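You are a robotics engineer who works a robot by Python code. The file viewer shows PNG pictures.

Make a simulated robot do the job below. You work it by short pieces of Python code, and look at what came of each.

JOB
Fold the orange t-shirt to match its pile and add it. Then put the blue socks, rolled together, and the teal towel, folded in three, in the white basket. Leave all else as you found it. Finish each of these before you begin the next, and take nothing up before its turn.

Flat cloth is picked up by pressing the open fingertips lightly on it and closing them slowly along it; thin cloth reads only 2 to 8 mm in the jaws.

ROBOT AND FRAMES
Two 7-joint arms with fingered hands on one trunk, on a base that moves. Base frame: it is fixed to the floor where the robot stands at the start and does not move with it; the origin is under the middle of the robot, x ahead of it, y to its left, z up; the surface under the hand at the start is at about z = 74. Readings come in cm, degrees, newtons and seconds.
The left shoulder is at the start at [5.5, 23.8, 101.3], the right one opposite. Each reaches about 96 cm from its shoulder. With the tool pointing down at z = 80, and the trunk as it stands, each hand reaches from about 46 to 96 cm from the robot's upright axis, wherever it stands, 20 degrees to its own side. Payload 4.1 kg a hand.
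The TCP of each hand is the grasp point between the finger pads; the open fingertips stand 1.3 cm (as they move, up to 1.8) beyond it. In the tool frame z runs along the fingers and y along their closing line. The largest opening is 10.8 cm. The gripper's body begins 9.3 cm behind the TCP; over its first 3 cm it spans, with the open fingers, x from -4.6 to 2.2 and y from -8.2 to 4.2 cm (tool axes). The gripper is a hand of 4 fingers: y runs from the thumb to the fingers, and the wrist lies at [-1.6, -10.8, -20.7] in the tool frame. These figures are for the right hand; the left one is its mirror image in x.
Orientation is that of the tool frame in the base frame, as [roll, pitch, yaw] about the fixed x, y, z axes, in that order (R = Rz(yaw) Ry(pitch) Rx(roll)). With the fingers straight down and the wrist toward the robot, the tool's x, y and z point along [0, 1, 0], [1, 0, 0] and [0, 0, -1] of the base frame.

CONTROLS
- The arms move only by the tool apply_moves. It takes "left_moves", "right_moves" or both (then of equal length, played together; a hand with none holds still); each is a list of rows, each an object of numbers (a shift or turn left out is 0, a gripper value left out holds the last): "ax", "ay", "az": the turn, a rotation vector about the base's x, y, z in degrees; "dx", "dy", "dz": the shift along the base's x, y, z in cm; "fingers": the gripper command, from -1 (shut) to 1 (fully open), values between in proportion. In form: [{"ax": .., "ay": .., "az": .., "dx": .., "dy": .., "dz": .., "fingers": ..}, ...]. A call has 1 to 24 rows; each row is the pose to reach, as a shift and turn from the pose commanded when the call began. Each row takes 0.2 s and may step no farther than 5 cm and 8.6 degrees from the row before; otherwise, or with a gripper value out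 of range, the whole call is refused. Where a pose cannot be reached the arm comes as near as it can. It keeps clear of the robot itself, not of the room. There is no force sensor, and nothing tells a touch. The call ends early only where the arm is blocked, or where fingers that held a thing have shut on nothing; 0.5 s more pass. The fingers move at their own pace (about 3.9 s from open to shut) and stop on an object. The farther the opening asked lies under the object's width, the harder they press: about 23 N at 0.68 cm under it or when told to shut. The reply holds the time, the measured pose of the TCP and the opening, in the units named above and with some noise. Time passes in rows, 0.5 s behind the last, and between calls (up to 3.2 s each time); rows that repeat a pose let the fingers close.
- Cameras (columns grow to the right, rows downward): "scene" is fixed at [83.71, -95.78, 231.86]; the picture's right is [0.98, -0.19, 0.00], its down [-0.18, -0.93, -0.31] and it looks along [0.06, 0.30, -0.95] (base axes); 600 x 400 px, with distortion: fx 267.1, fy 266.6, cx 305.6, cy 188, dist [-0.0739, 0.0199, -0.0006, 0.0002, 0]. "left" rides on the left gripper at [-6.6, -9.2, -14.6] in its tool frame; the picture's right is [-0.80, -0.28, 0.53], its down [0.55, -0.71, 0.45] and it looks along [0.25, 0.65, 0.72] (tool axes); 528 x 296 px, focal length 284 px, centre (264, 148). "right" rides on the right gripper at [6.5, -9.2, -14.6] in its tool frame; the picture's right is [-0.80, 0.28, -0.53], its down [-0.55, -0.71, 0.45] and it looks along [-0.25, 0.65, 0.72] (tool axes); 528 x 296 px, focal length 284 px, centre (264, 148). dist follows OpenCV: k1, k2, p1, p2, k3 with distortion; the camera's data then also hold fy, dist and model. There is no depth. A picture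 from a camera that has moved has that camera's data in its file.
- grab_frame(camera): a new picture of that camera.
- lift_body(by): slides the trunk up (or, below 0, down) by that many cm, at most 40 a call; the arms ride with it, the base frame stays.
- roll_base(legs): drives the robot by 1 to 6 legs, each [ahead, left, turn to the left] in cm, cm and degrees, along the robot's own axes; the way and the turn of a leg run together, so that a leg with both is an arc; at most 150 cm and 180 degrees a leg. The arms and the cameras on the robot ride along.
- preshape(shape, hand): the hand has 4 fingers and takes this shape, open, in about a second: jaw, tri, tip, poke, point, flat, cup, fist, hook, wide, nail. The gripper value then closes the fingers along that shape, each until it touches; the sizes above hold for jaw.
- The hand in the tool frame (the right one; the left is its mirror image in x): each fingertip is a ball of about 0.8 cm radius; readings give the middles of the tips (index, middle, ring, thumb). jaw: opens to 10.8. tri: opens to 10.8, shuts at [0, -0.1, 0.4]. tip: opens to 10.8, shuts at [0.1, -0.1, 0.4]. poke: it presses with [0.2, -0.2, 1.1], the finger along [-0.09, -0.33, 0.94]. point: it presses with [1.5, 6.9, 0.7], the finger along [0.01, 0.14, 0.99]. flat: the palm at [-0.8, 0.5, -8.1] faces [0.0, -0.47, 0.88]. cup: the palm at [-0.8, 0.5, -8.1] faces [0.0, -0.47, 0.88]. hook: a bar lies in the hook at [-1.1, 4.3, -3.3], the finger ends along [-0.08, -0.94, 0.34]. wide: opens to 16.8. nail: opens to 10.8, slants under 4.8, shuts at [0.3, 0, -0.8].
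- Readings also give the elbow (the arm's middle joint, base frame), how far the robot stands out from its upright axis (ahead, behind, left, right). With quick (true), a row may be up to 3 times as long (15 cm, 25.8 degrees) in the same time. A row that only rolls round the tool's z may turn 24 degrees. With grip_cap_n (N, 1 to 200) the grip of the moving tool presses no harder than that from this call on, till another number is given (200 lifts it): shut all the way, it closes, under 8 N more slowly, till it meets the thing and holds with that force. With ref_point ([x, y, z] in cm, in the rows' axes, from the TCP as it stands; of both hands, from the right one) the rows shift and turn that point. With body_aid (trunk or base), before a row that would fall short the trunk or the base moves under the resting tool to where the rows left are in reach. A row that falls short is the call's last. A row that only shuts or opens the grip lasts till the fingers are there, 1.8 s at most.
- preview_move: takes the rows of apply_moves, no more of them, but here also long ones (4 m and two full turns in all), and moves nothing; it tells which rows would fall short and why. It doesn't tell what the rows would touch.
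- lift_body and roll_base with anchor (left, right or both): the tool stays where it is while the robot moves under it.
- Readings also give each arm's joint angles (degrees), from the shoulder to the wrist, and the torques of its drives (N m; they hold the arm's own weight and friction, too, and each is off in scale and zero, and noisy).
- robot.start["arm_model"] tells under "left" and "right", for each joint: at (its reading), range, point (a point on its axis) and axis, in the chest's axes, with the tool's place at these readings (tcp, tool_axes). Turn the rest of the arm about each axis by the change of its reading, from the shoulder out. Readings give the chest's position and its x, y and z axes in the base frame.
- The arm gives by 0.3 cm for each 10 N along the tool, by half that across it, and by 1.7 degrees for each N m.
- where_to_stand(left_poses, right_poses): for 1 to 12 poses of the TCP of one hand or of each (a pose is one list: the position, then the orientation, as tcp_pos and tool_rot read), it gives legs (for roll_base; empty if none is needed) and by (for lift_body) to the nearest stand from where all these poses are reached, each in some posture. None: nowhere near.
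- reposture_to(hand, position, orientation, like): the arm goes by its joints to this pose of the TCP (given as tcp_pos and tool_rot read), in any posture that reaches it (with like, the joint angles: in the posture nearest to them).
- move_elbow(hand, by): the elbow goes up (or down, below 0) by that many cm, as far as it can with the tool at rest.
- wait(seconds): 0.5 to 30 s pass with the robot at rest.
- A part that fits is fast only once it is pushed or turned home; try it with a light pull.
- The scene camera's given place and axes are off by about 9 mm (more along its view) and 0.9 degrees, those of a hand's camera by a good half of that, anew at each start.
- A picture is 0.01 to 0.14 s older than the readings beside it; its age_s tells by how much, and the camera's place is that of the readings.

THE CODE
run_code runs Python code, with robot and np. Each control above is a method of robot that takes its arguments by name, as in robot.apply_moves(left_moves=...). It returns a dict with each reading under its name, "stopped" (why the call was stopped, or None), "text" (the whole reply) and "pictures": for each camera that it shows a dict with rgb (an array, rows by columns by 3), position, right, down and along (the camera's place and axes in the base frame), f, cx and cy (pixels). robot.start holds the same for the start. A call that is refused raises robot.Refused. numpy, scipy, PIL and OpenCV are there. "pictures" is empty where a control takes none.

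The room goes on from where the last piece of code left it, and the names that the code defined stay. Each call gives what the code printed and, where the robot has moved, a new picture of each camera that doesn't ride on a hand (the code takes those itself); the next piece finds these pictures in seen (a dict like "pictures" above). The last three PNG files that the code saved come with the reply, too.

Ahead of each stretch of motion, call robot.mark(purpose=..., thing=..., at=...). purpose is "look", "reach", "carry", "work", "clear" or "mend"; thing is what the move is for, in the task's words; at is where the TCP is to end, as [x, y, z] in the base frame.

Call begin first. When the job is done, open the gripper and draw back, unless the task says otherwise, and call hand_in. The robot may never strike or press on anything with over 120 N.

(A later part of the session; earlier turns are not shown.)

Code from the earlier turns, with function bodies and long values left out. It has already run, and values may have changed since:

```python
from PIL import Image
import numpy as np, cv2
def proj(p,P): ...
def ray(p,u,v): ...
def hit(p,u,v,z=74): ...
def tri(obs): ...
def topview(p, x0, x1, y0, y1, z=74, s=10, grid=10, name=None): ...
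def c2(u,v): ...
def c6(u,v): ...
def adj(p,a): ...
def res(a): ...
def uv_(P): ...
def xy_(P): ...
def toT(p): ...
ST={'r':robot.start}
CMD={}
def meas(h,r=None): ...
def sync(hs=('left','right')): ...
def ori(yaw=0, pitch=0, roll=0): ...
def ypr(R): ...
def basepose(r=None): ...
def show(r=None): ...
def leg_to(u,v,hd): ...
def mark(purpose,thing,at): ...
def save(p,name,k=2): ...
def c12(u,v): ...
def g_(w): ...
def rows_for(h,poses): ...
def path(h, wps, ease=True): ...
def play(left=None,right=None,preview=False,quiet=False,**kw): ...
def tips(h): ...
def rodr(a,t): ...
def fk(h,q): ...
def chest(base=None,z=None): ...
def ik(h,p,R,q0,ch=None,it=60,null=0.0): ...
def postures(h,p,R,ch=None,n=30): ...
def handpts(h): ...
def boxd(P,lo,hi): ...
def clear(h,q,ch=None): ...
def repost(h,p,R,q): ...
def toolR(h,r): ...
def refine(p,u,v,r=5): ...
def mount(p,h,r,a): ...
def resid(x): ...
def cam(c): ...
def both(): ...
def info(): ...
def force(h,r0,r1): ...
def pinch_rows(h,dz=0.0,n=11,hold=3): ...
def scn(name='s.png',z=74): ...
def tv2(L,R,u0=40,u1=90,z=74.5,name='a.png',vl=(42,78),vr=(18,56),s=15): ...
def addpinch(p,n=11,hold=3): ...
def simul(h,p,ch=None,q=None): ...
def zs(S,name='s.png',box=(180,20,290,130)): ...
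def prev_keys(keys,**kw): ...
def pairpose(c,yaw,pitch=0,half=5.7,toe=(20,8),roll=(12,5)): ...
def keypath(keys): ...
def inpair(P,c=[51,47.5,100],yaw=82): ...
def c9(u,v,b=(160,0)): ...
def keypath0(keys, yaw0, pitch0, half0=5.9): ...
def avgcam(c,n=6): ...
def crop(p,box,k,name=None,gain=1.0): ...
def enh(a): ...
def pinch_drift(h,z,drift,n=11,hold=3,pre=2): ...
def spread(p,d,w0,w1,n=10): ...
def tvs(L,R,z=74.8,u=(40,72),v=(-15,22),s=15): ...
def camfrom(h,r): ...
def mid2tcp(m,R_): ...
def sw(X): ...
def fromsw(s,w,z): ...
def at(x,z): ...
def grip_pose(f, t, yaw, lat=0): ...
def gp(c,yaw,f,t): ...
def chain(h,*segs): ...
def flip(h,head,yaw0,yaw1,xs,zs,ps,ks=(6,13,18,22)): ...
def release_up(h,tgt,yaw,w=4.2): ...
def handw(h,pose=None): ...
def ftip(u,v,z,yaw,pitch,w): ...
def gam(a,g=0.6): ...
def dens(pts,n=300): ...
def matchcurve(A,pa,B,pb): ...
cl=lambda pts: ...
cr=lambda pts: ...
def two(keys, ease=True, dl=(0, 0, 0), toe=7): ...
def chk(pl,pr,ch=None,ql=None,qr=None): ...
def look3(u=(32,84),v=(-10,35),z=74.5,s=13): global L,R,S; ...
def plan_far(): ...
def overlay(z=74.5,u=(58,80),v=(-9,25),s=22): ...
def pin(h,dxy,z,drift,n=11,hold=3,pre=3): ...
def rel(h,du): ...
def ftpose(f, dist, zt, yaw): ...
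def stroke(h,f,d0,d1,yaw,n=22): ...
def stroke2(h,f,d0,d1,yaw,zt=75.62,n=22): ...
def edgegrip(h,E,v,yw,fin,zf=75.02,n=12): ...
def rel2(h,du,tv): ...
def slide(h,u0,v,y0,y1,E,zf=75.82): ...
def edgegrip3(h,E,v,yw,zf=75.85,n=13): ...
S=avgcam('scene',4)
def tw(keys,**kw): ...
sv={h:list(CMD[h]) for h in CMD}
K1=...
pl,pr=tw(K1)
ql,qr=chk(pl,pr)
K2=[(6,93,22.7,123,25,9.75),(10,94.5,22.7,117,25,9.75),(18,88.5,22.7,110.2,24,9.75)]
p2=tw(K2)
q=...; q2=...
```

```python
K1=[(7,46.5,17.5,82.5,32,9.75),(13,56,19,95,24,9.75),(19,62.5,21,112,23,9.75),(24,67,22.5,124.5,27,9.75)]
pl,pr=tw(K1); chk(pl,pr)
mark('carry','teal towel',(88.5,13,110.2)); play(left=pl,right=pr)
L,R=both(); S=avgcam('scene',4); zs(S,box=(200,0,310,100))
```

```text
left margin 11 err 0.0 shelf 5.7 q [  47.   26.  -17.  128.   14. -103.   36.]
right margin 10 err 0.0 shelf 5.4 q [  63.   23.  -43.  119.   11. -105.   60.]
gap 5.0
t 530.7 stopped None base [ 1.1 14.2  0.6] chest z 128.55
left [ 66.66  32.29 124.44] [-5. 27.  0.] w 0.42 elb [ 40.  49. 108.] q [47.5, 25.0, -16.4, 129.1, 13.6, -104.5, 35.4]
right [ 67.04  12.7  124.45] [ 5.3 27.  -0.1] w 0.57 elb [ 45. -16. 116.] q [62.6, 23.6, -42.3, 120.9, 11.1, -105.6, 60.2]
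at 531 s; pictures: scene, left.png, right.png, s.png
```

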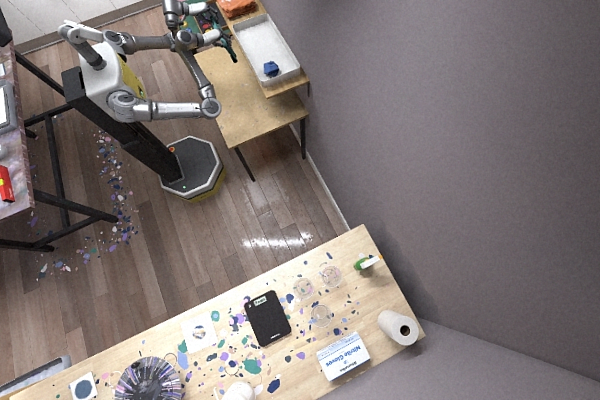

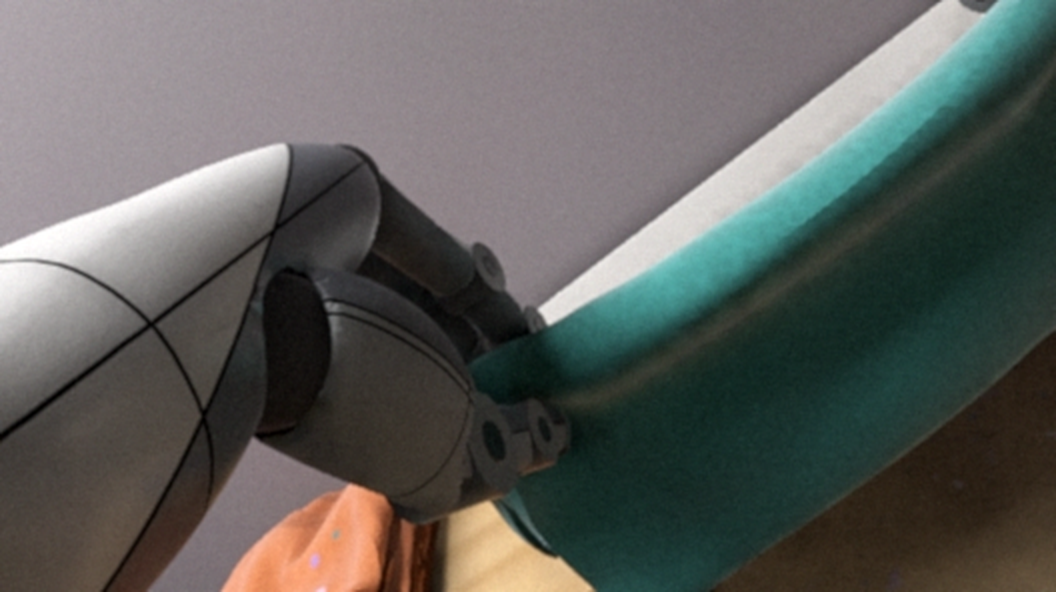

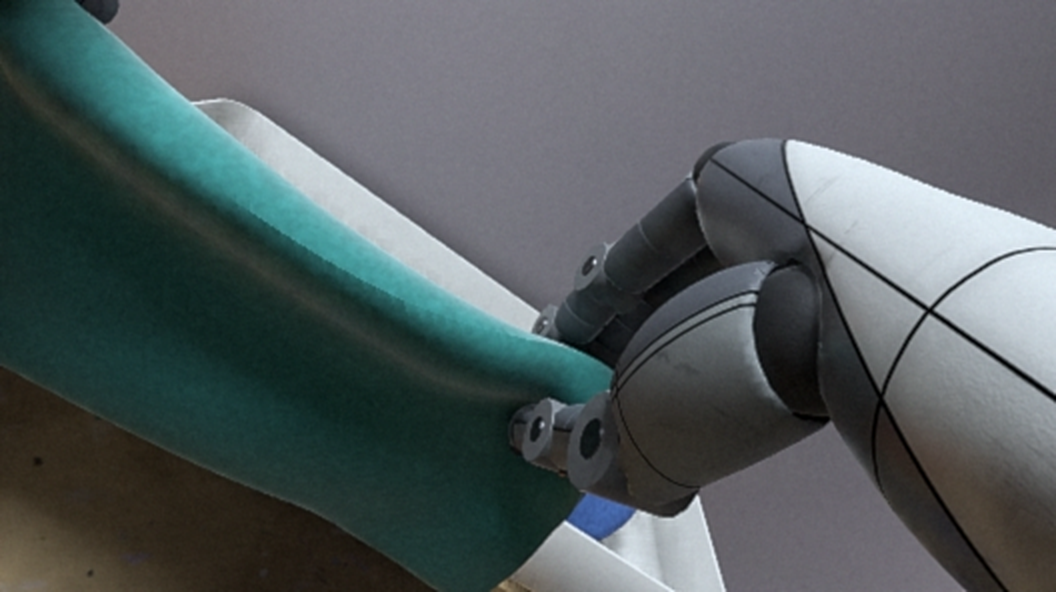

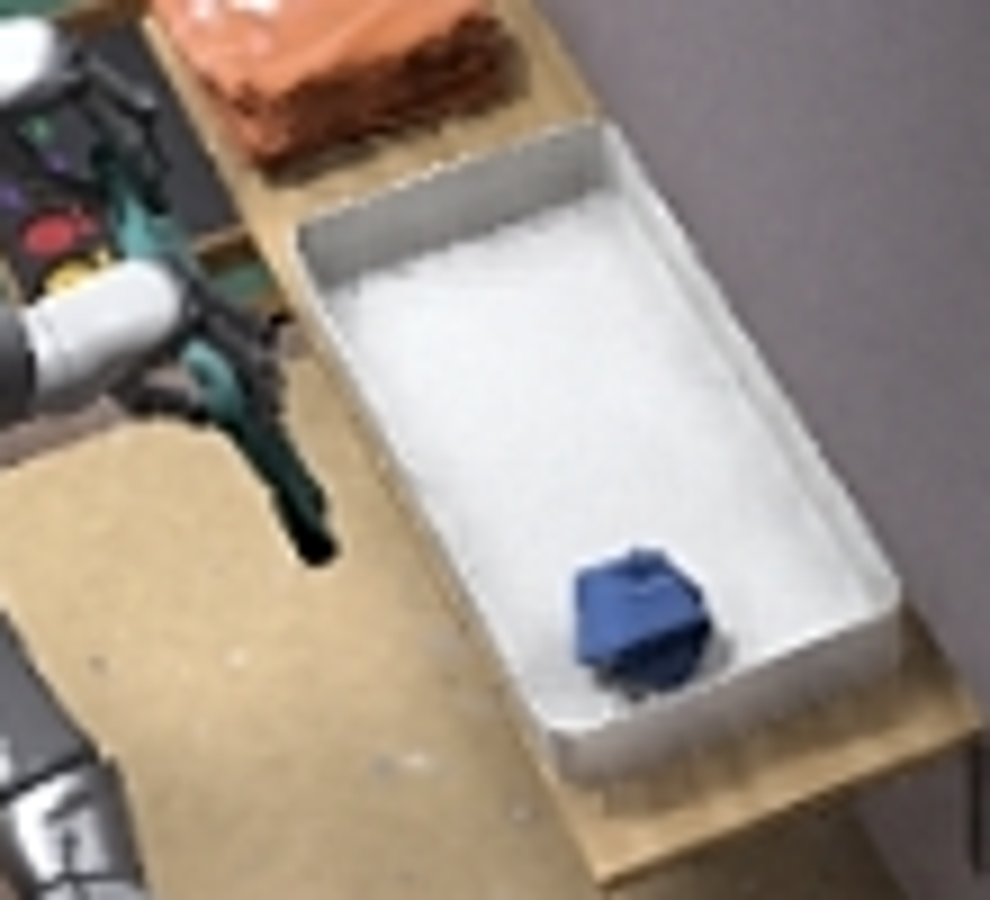

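```python
d_=ray(R,*c2(200,467)); o=R['position']; print('bottom',(o+d_*(68-o[0])/d_[0]).round(1))
K2=[(5,73,22.6,126.5,27,9.75),(11,88,22.7,126,26,9.75),(16,95.3,22.7,122,26,9.75),(19,95.5,22.7,119,26,9.75),(22,93.6,22.7,117,26,9.75),(26,90.6,22.7,113.7,26,9.75),(31,87.9,22.7,109.9,25,9.75)]
pl,pr=tw(K2); chk(pl,pr)
play(left=pl,right=pr); info()
L,R=both(); S=avgcam('scene',4); topview(S,70,106,-14,44,108.5,16,grid=5,name='s.png'); _=0
```

```text
bottom [ 68.   21.  113.3]
left margin 11 err 0.0 shelf 0.0 q [ 50.  20. -21.  81.  11. -62.  29.]
right margin 10 err 0.0 shelf 0.0 q [ 62.  17. -47.  72.   8. -62.  57.]
gap 5.1
t 538.7 stopped None base [ 1.1 14.2  0.6] chest z 128.55
left [ 87.57  32.41 110.11] [-4.6 25.1 -0.2] w 0.17 elb [ 41.  46. 108.] q [49.7, 20.4, -21.0, 82.4, 10.2, -63.3, 30.1]
right [ 87.9   12.89 109.92] [ 5.  25.3  0.1] w 0.57 elb [ 45. -12. 114.] q [61.7, 17.7, -45.9, 73.8, 7.3, -62.9, 56.3]
left tips [[-1.1, 1.0, 0.56], [0.91, 1.06, 0.45], [2.72, 0.33, 0.04], [-0.04, -0.79, 0.26]] tipz [110.03 110.15 110.2  109.54] err [-0.03 -0.04  0.21] tq [26.86, 7.47, 5.87, 6.4, -0.75, 0.29, -0.01]
right tips [[0.68, 1.08, 0.49], [-0.85, 1.04, 0.41], [-2.75, 0.59, 0.12], [0.12, -0.97, 0.2]] tipz [109.94 109.99 110.06 109.32] err [-0.   -0.06  0.02] tq [24.75, 5.25, 9.02, 4.14, -0.77, -0.03, -0.37]
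at 539 s; pictures: scene, left.png, right.png, s.png
```

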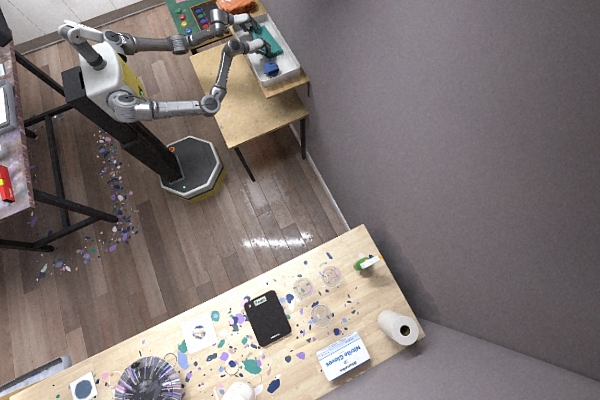

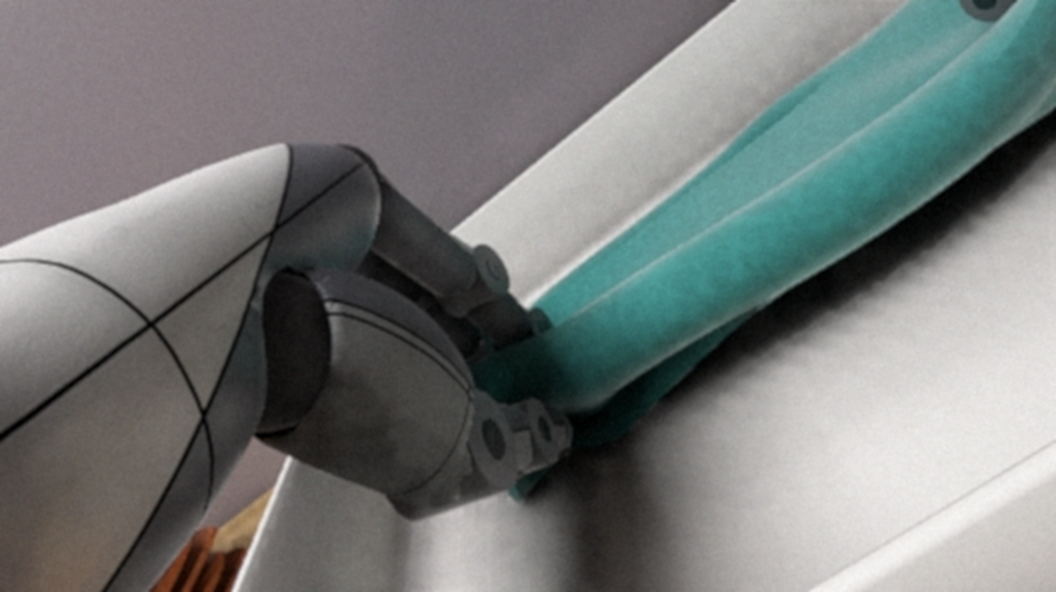

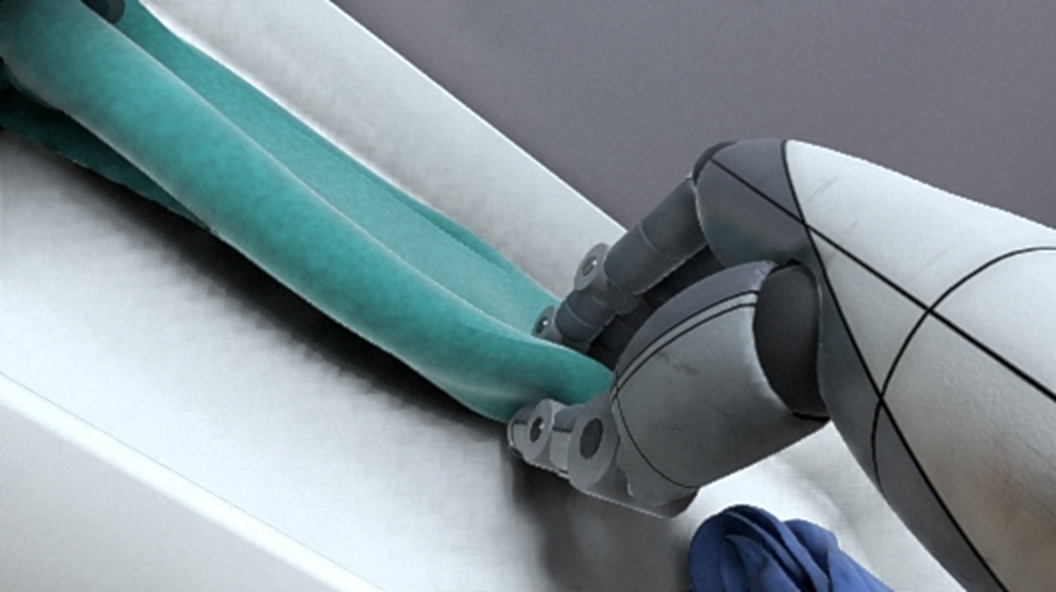

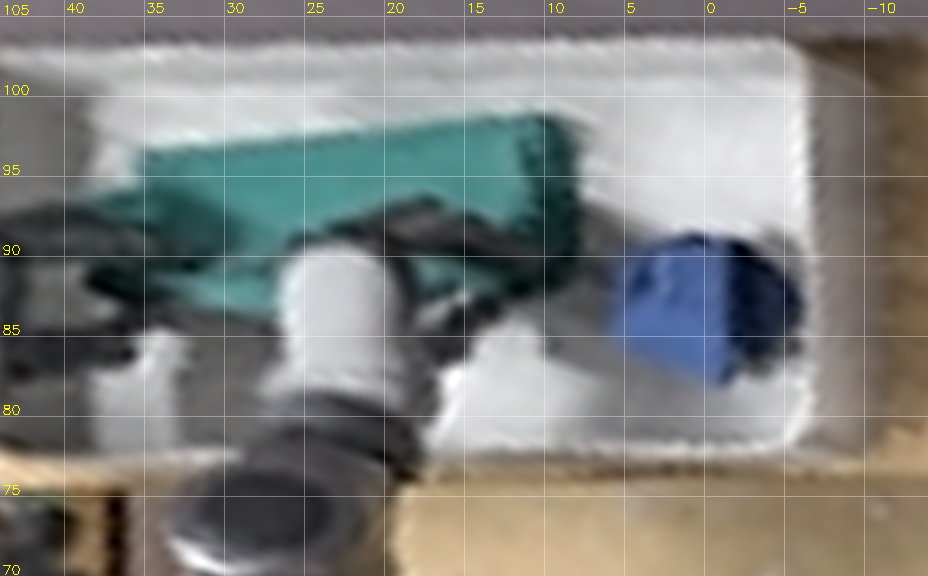

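```python
L,R=avgcam('left',10),avgcam('right',10)
Image.fromarray(gam(crop(L,(220,110,420,270),6),0.5)).save('l.png'); Image.fromarray(gam(crop(R,(0,0,150,140),7),0.5)).save('r.png')
for px in ((520,498),(600,445),(690,375),(765,305)): print([hit(L,*c2(*px),z).round(1) for z in (107.8,108.5)])
print(tri([(L,*c2(768,303)),(R,*c2(212,230))]))
```

```text
[array([ 87.6,  34.5, 107.8]), array([ 86.8,  34.1, 108.5])]
[array([ 87.6,  31.2, 107.8]), array([ 86.7,  30.9, 108.5])]
[array([ 88. ,  27.5, 107.8]), array([ 87.1,  27.5, 108.5])]
[array([ 88.8,  24.3, 107.8]), array([ 87.8,  24.4, 108.5])]
(array([ 87.70982235,  24.32682776, 108.56744743]), array([0.01, 0.01]))
at 539 s; pictures: l.png, r.png
```

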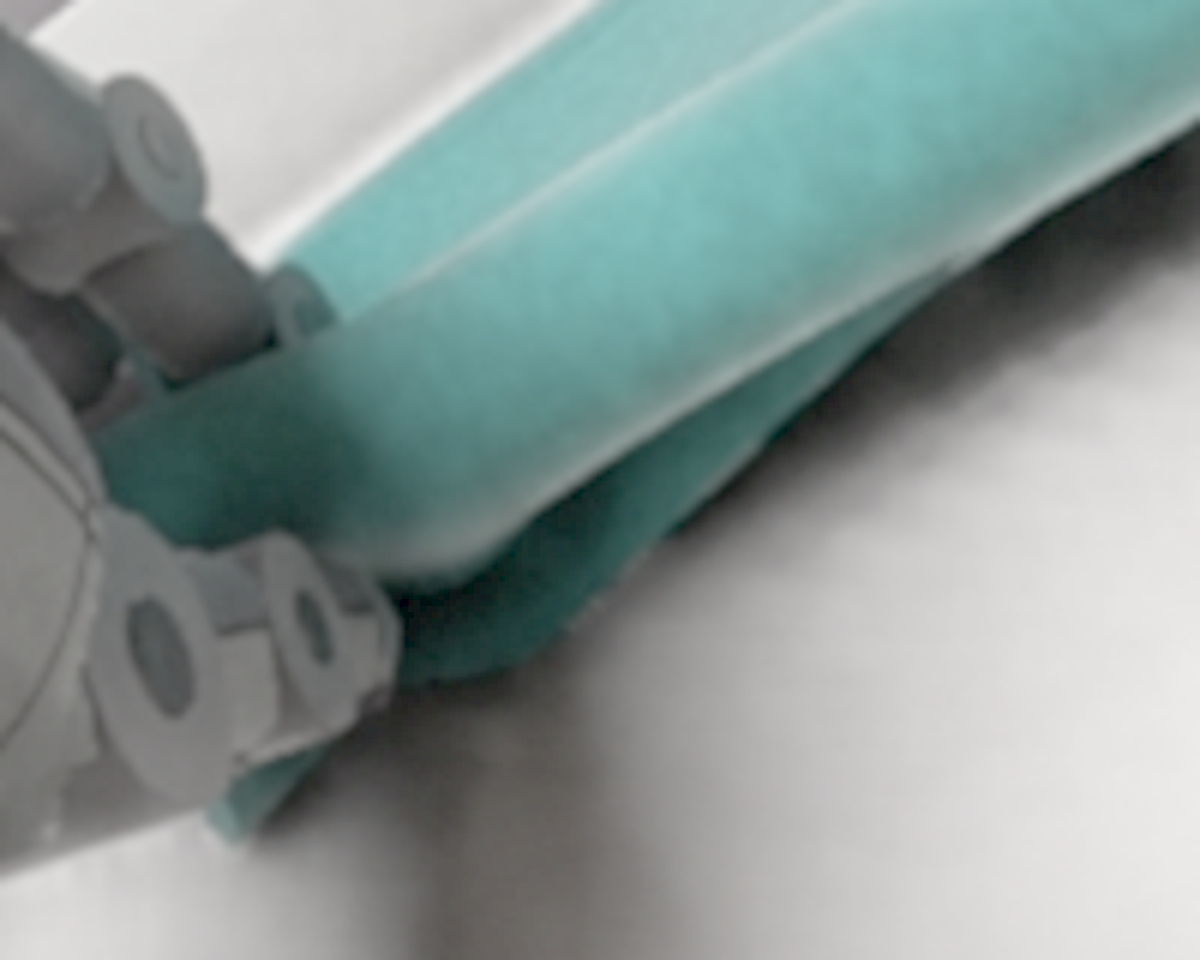

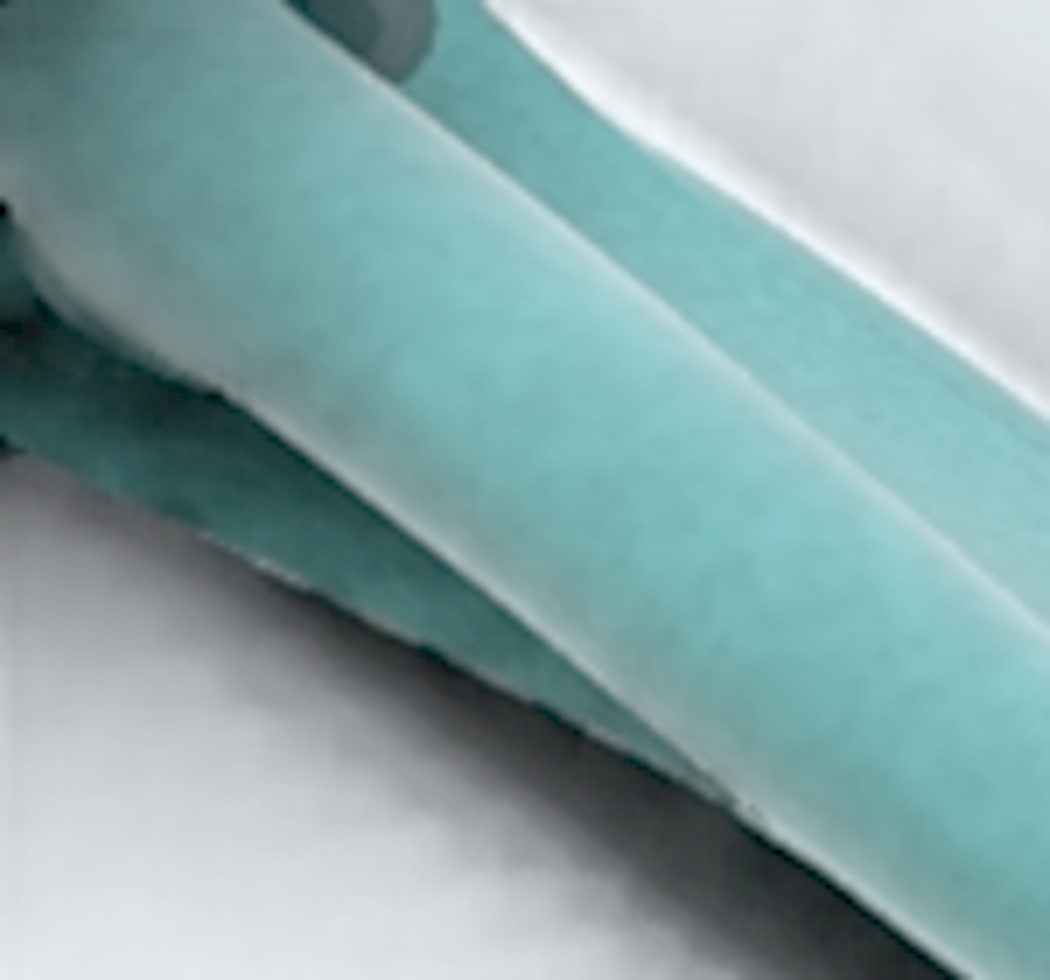

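```python
pl=path('left',[(4,(87.0,32.45,112.3),ori(-5,23),None),(8,(85.8,32.45,112.0),ori(-5,20),None),(12,(85.0,32.45,110.5),ori(-5,16),None)])
pr=path('right',[(4,(87.5,12.95,111.0),ori(5,23),None),(8,(86.6,12.95,111.0),ori(5,20),None),(12,(85.8,12.95,110.3),ori(5,16),None)])
chk(pl,pr)
hp=np.array([[0,-8.2,-9.3],[0,-6,-5],[0,-3.5,-2]]); print([(x[1].apply(hp)+x[0]).round(1)[:,[0,2]].tolist() for x in (pl[-1],pr[-1])])
play(left=pl,right=pr); info()
L,R=both(); S=avgcam('scene',4); topview(S,70,106,-14,44,108.5,16,grid=5,name='s.png'); _=0
```

```text
left margin 40 err 0.0 shelf 0.0 q [ 52.  21. -21.  84.  17. -75.  28.]
right margin 40 err 0.0 shelf 0.0 q [ 65.  17. -44.  74.  18. -72.  52.]
gap 4.9
[[[74.6, 117.2], [77.9, 113.7], [81.1, 111.5]], [[75.4, 117.0], [78.7, 113.5], [81.9, 111.3]]]
t 542.6 stopped None base [ 1.1 14.2  0.6] chest z 128.61
left [ 85.02  32.37 110.49] [-4.9 16.1 -0.2] w 0.17 elb [ 42.  46. 110.] q [52.0, 21.2, -20.5, 84.8, 16.4, -75.3, 28.3]
right [ 85.77  12.91 110.25] [ 5.2 15.9 -0.3] w 0.47 elb [ 46. -12. 116.] q [64.6, 18.2, -44.9, 75.5, 17.8, -72.2, 52.0]
left tips [[-1.08, 0.88, 0.52], [0.91, 1.06, 0.45], [2.72, 0.33, 0.04], [-0.04, -0.79, 0.26]] tipz [110.24 110.35 110.53 110.02] err [ 0.02 -0.08 -0.01] tq [29.34, 7.02, 6.26, 6.89, -1.11, 0.64, 0.09]
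right tips [[0.72, 1.06, 0.49], [-0.85, 1.04, 0.41], [-2.71, 0.5, 0.11], [0.08, -0.99, 0.24]] tipz [110.07 110.15 110.3  109.75] err [-0.03 -0.04 -0.05] tq [25.12, 5.29, 9.02, 3.98, -0.94, 0.23, -0.31]
at 543 s; pictures: scene, left.png, right.png, s.png
```

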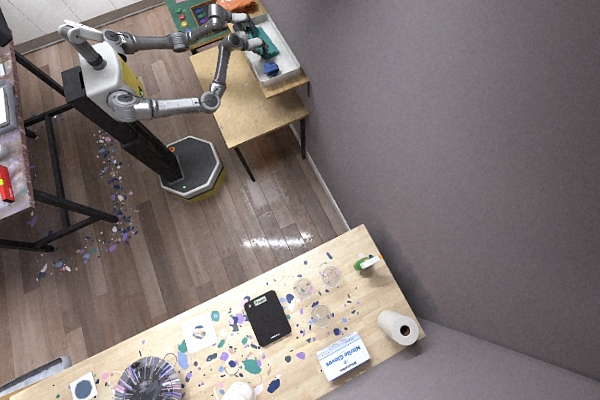

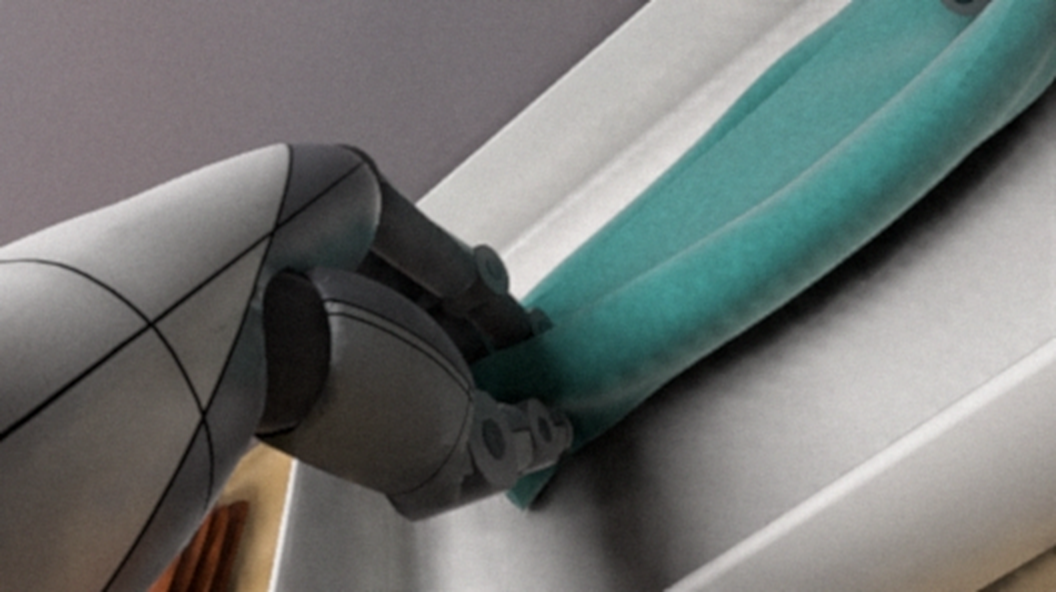

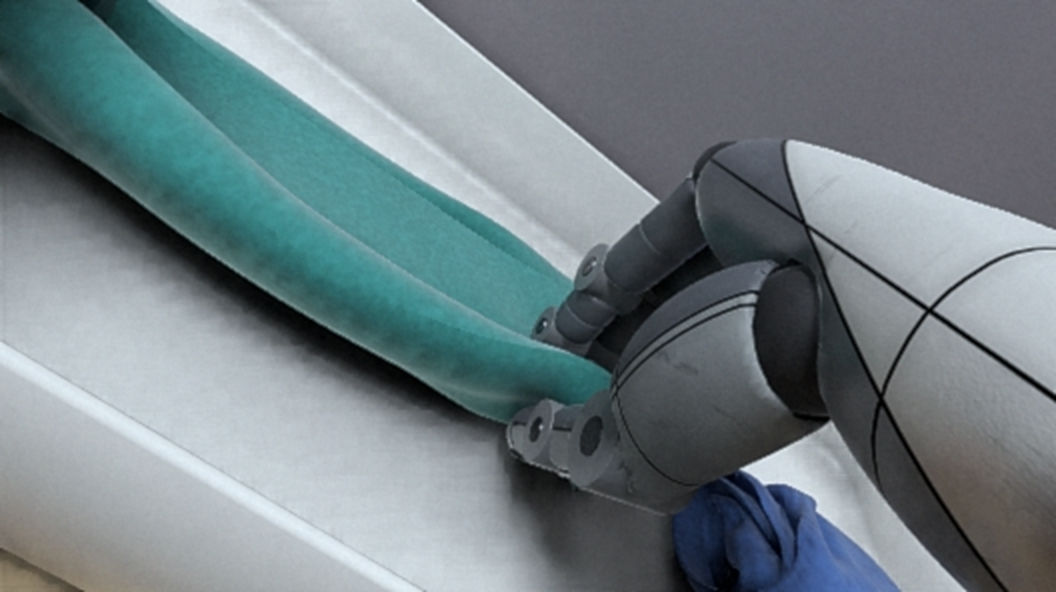

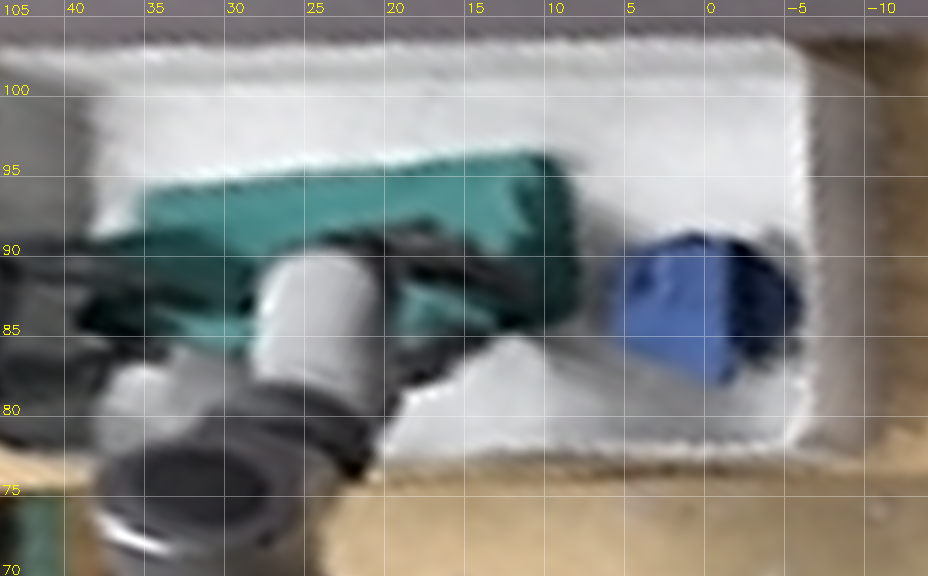

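```python
def rel3(h,dv):
    P,R_,g=CMD[h]; yw=ypr(R_)[0]
    return path(h,[(7,P+[0.4,0,0.6],ori(yw,14),3.3),(12,P+[-1.0,0,2.8],ori(yw,12),3.6),(17,P+[-4.5,0,6.2],ori(yw,8),4.0),(25,(77,P[1]+dv,123),ori(yw,0),5.5)],ease=False)
pl,pr=rel3('left',3),rel3('right',-3); chk(pl,pr)
mark('clear','teal towel',pr[-1][0]); play(left=pl,right=pr,grip_cap_n=200)
look3(u=(72,106),v=(-12,44),z=108.8,s=11)
```

```text
left margin 7 err 0.0 shelf 0.0 q [  64.   26.  -13.   91.   32. -108.   27.]
right margin 12 err 0.0 shelf 0.0 q [  74.   22.  -34.   87.   38. -103.   48.]
gap 4.6
t 548.6 stopped None base [ 1.1 14.2  0.6] chest z 128.49
left [ 77.02  35.41 122.95] [-4.8 -0.2 -0.1] w 5.42 elb [ 46.  47. 118.] q [64.2, 25.7, -12.8, 91.1, 31.4, -109.0, 27.0]
right [ 76.96   9.85 122.96] [ 5.   0.1 -0.2] w 5.43 elb [ 48. -13. 123.] q [74.0, 22.6, -34.0, 87.7, 38.0, -103.2, 48.2]
at 549 s; pictures: scene, left.png, right.png, a.png
```

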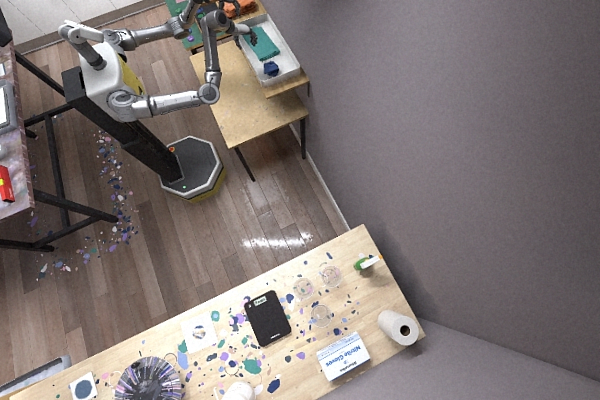

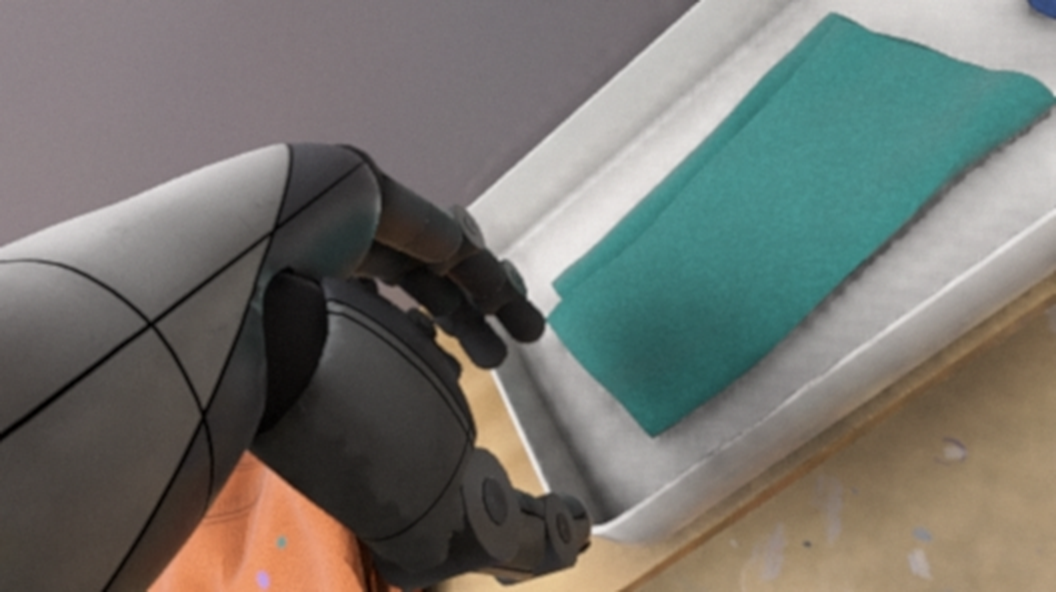

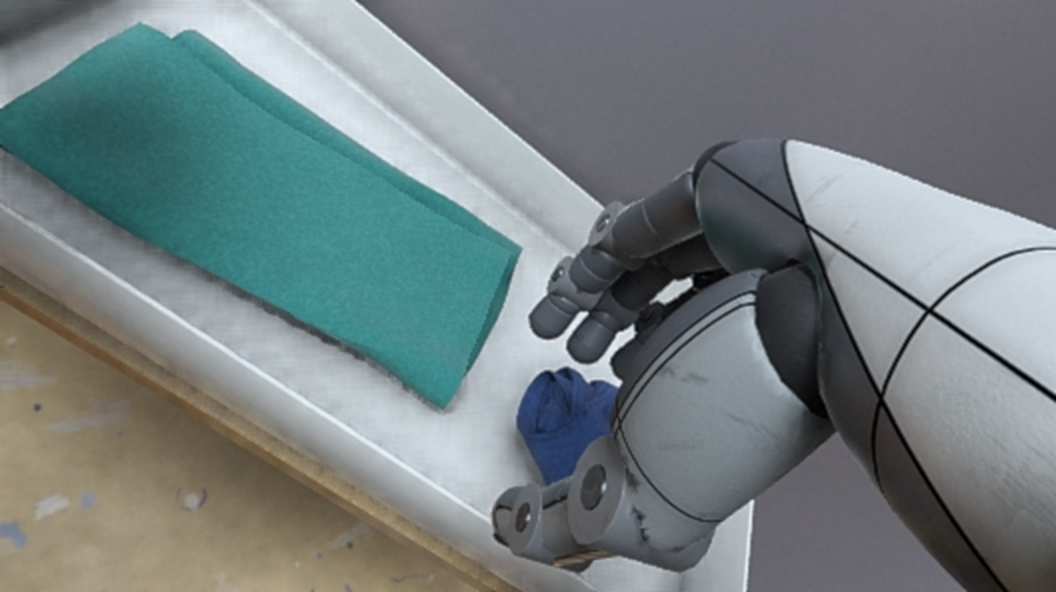

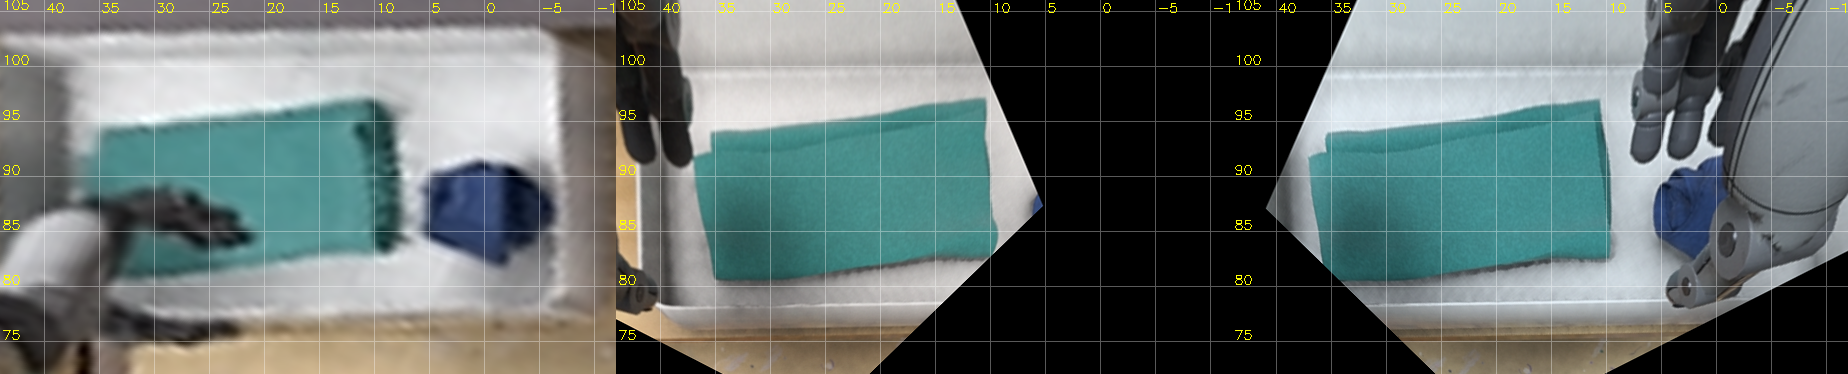

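```python
pl=path('left',[(12,(64,44,121),ori(-12,10),10.6)]); pr=path('right',[(12,(64,-4,121),ori(18,10),10.6)])
chk(pl,pr)
mark('clear','teal towel',pr[-1][0]); play(left=pl,right=pr)
L,R=avgcam('left',3),avgcam('right',3); save(L,'left.png'); save(R,'right.png'); S=avgcam('scene',8); zs(S,box=(160,0,320,135))
```

```text
left margin 1 err 0.0 shelf 5.4 q [  44.   32.    3.  125.   39. -114.   21.]
right margin 10 err 0.0 shelf 5.3 q [  50.   40.  -18.  128.   46. -104.   40.]
gap 10.8
t 551.5 stopped None base [ 1.1 14.2  0.6] chest z 128.58
left [ 64.03  43.92 120.92] [-12.1   9.9  -0.2] w 10.41 elb [ 34.  64. 114.] q [41.8, 49.0, -7.6, 126.6, 50.8, -99.8, 35.0]
right [ 64.01  -4.08 120.9 ] [18.2 10.1 -0.2] w 10.41 elb [ 39. -31. 115.] q [50.0, 44.5, -20.7, 129.0, 48.0, -99.9, 43.2]
at 552 s; pictures: scene, left.png, right.png, s.png
```

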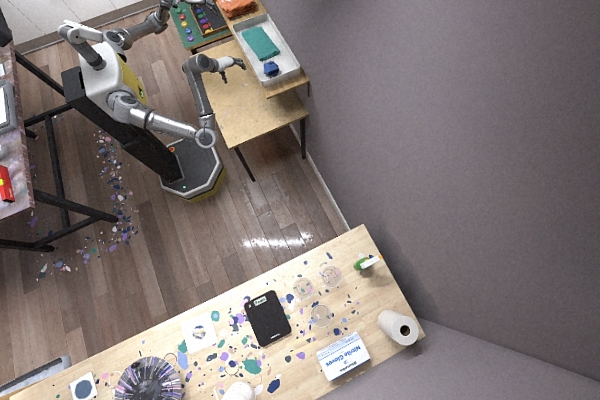

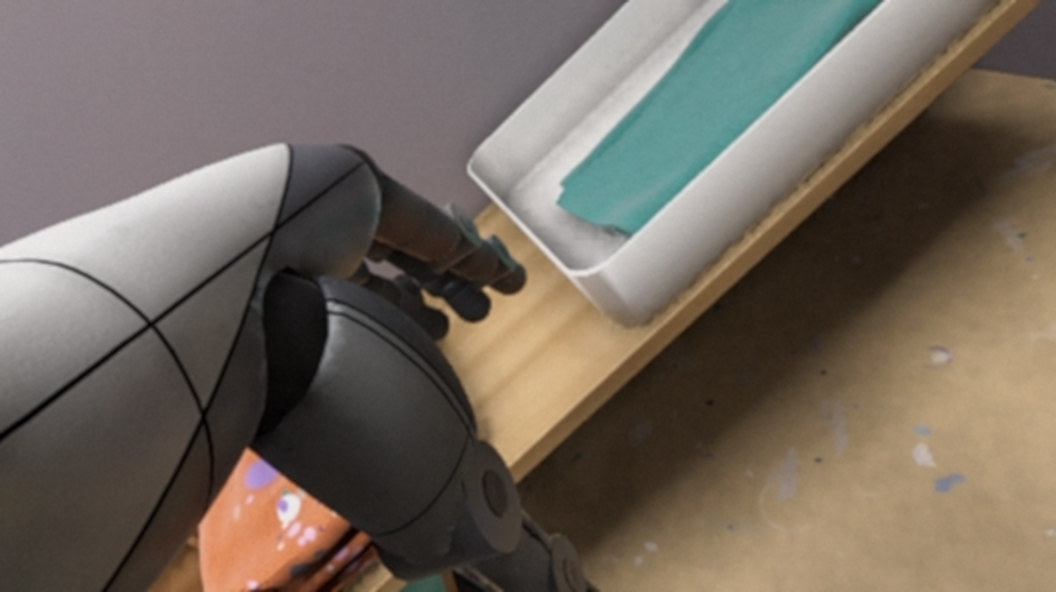

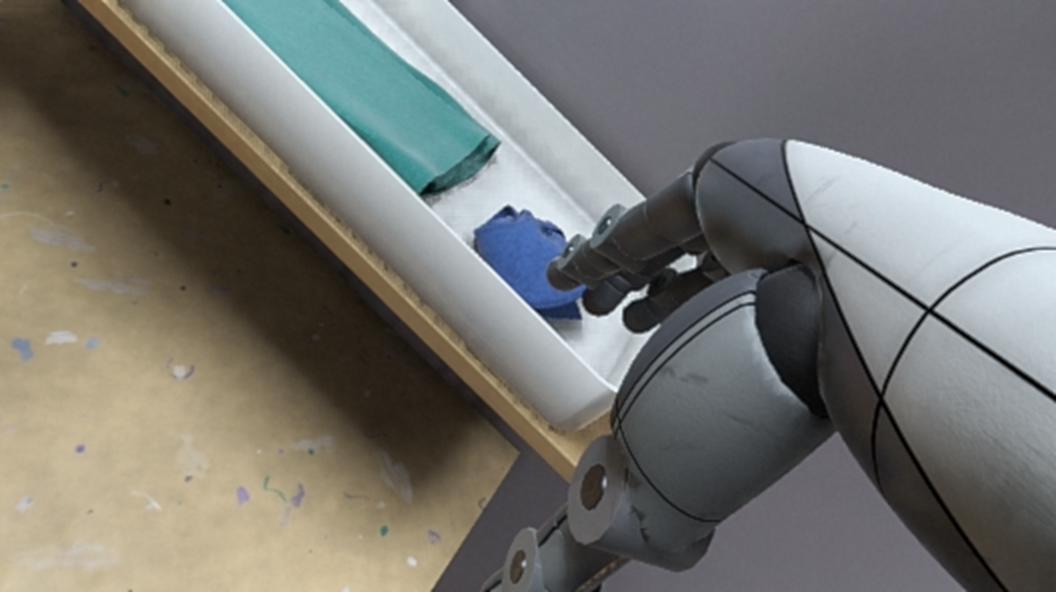

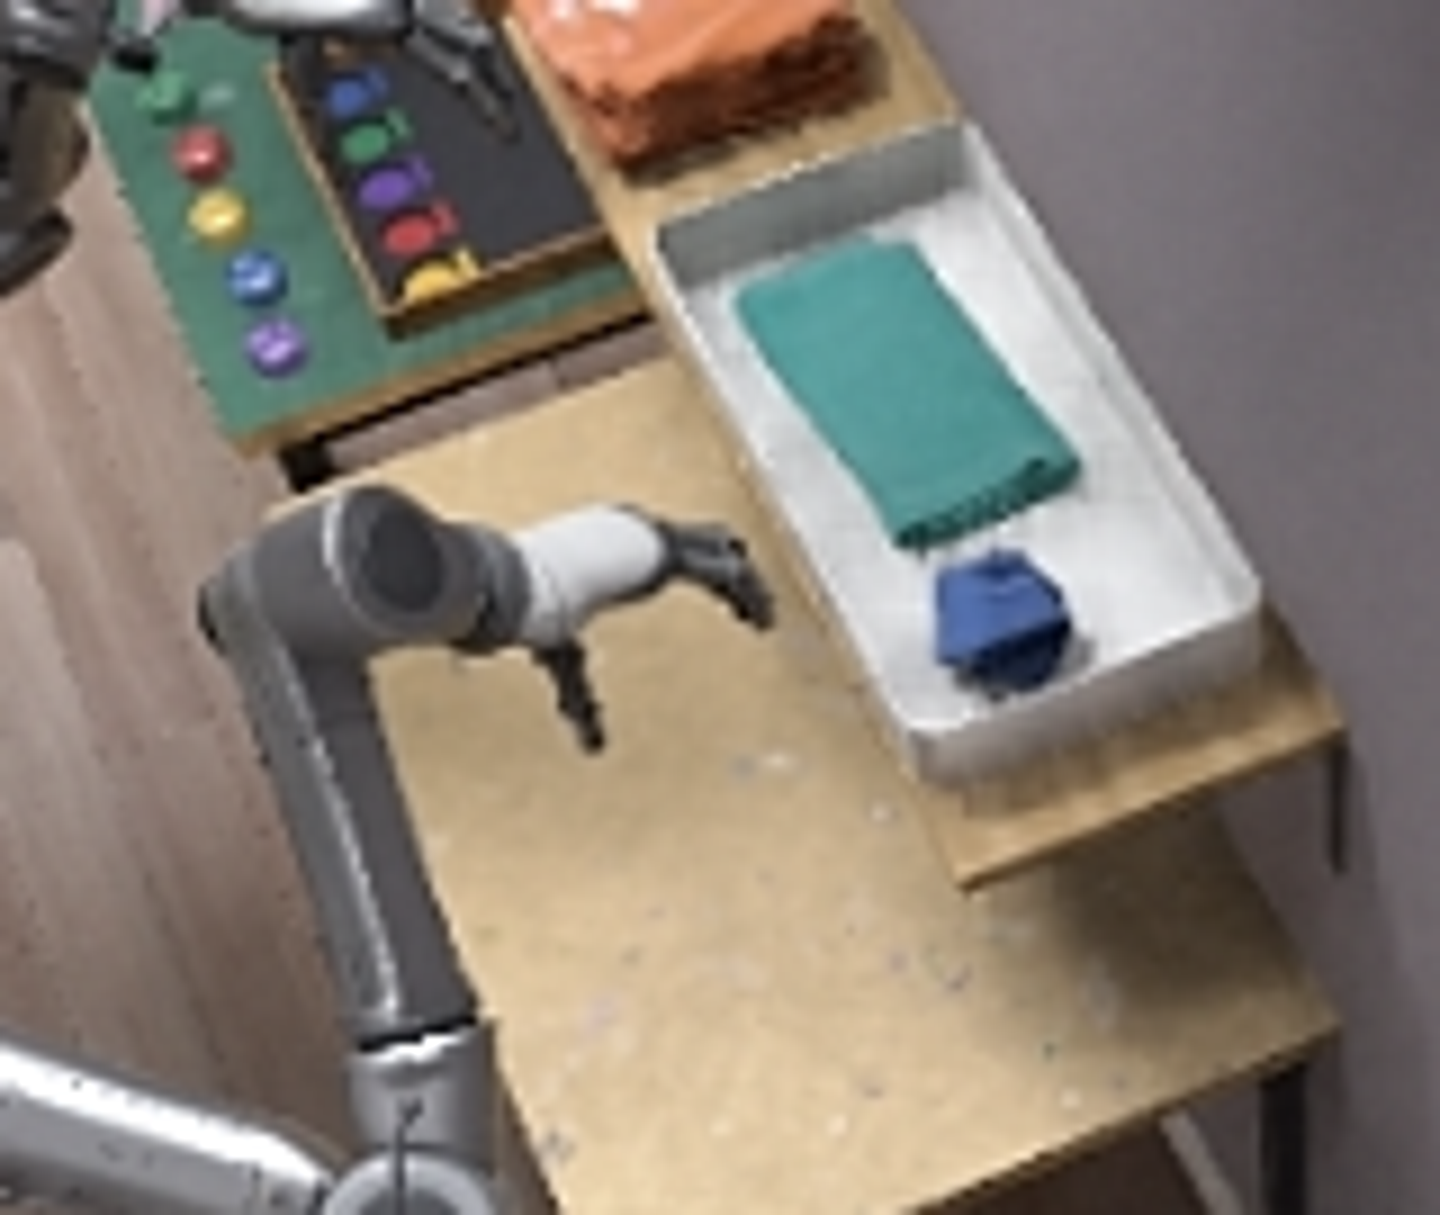

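```python
S0=robot.start['pictures']['scene']['rgb']; S1=S['rgb']
d=np.abs(cv2.GaussianBlur(S0.astype(np.float32),(0,0),1)-cv2.GaussianBlur(S1.astype(np.float32),(0,0),1)).max(2)
box=(slice(0,150),slice(150,330)); up=lambda a:cv2.resize(np.ascontiguousarray(a),None,fx=3.4,fy=3.4,interpolation=cv2.INTER_CUBIC)
Image.fromarray(np.hstack([up(S0[box]),up(S1[box]),up(np.repeat(np.clip(d*4,0,255).astype(np.uint8)[box][...,None],3,2))])).save('a.png')
Image.fromarray(np.clip(d*4,0,255).astype(np.uint8)).save('s.png')
```

```text
at 552 s; pictures: a.png, s.png
```

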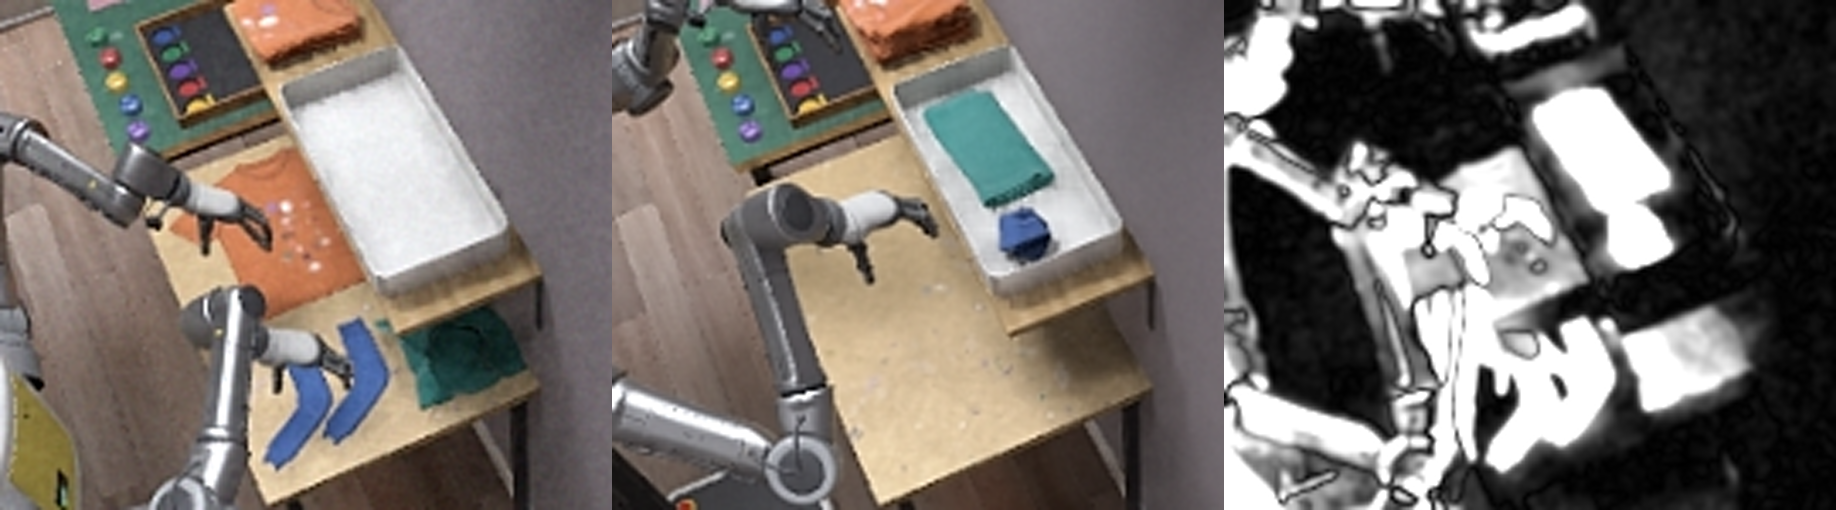

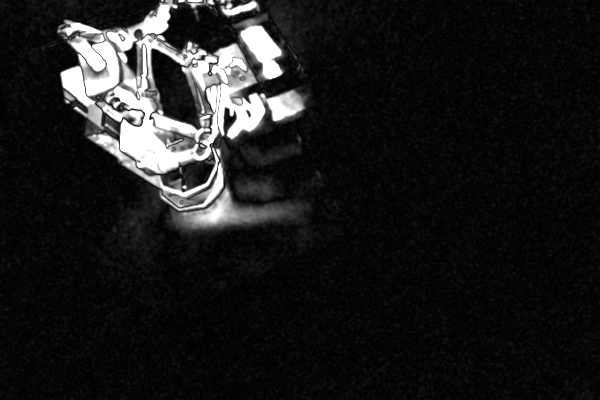

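Request:
hand_in()

```text
Handed in.
```

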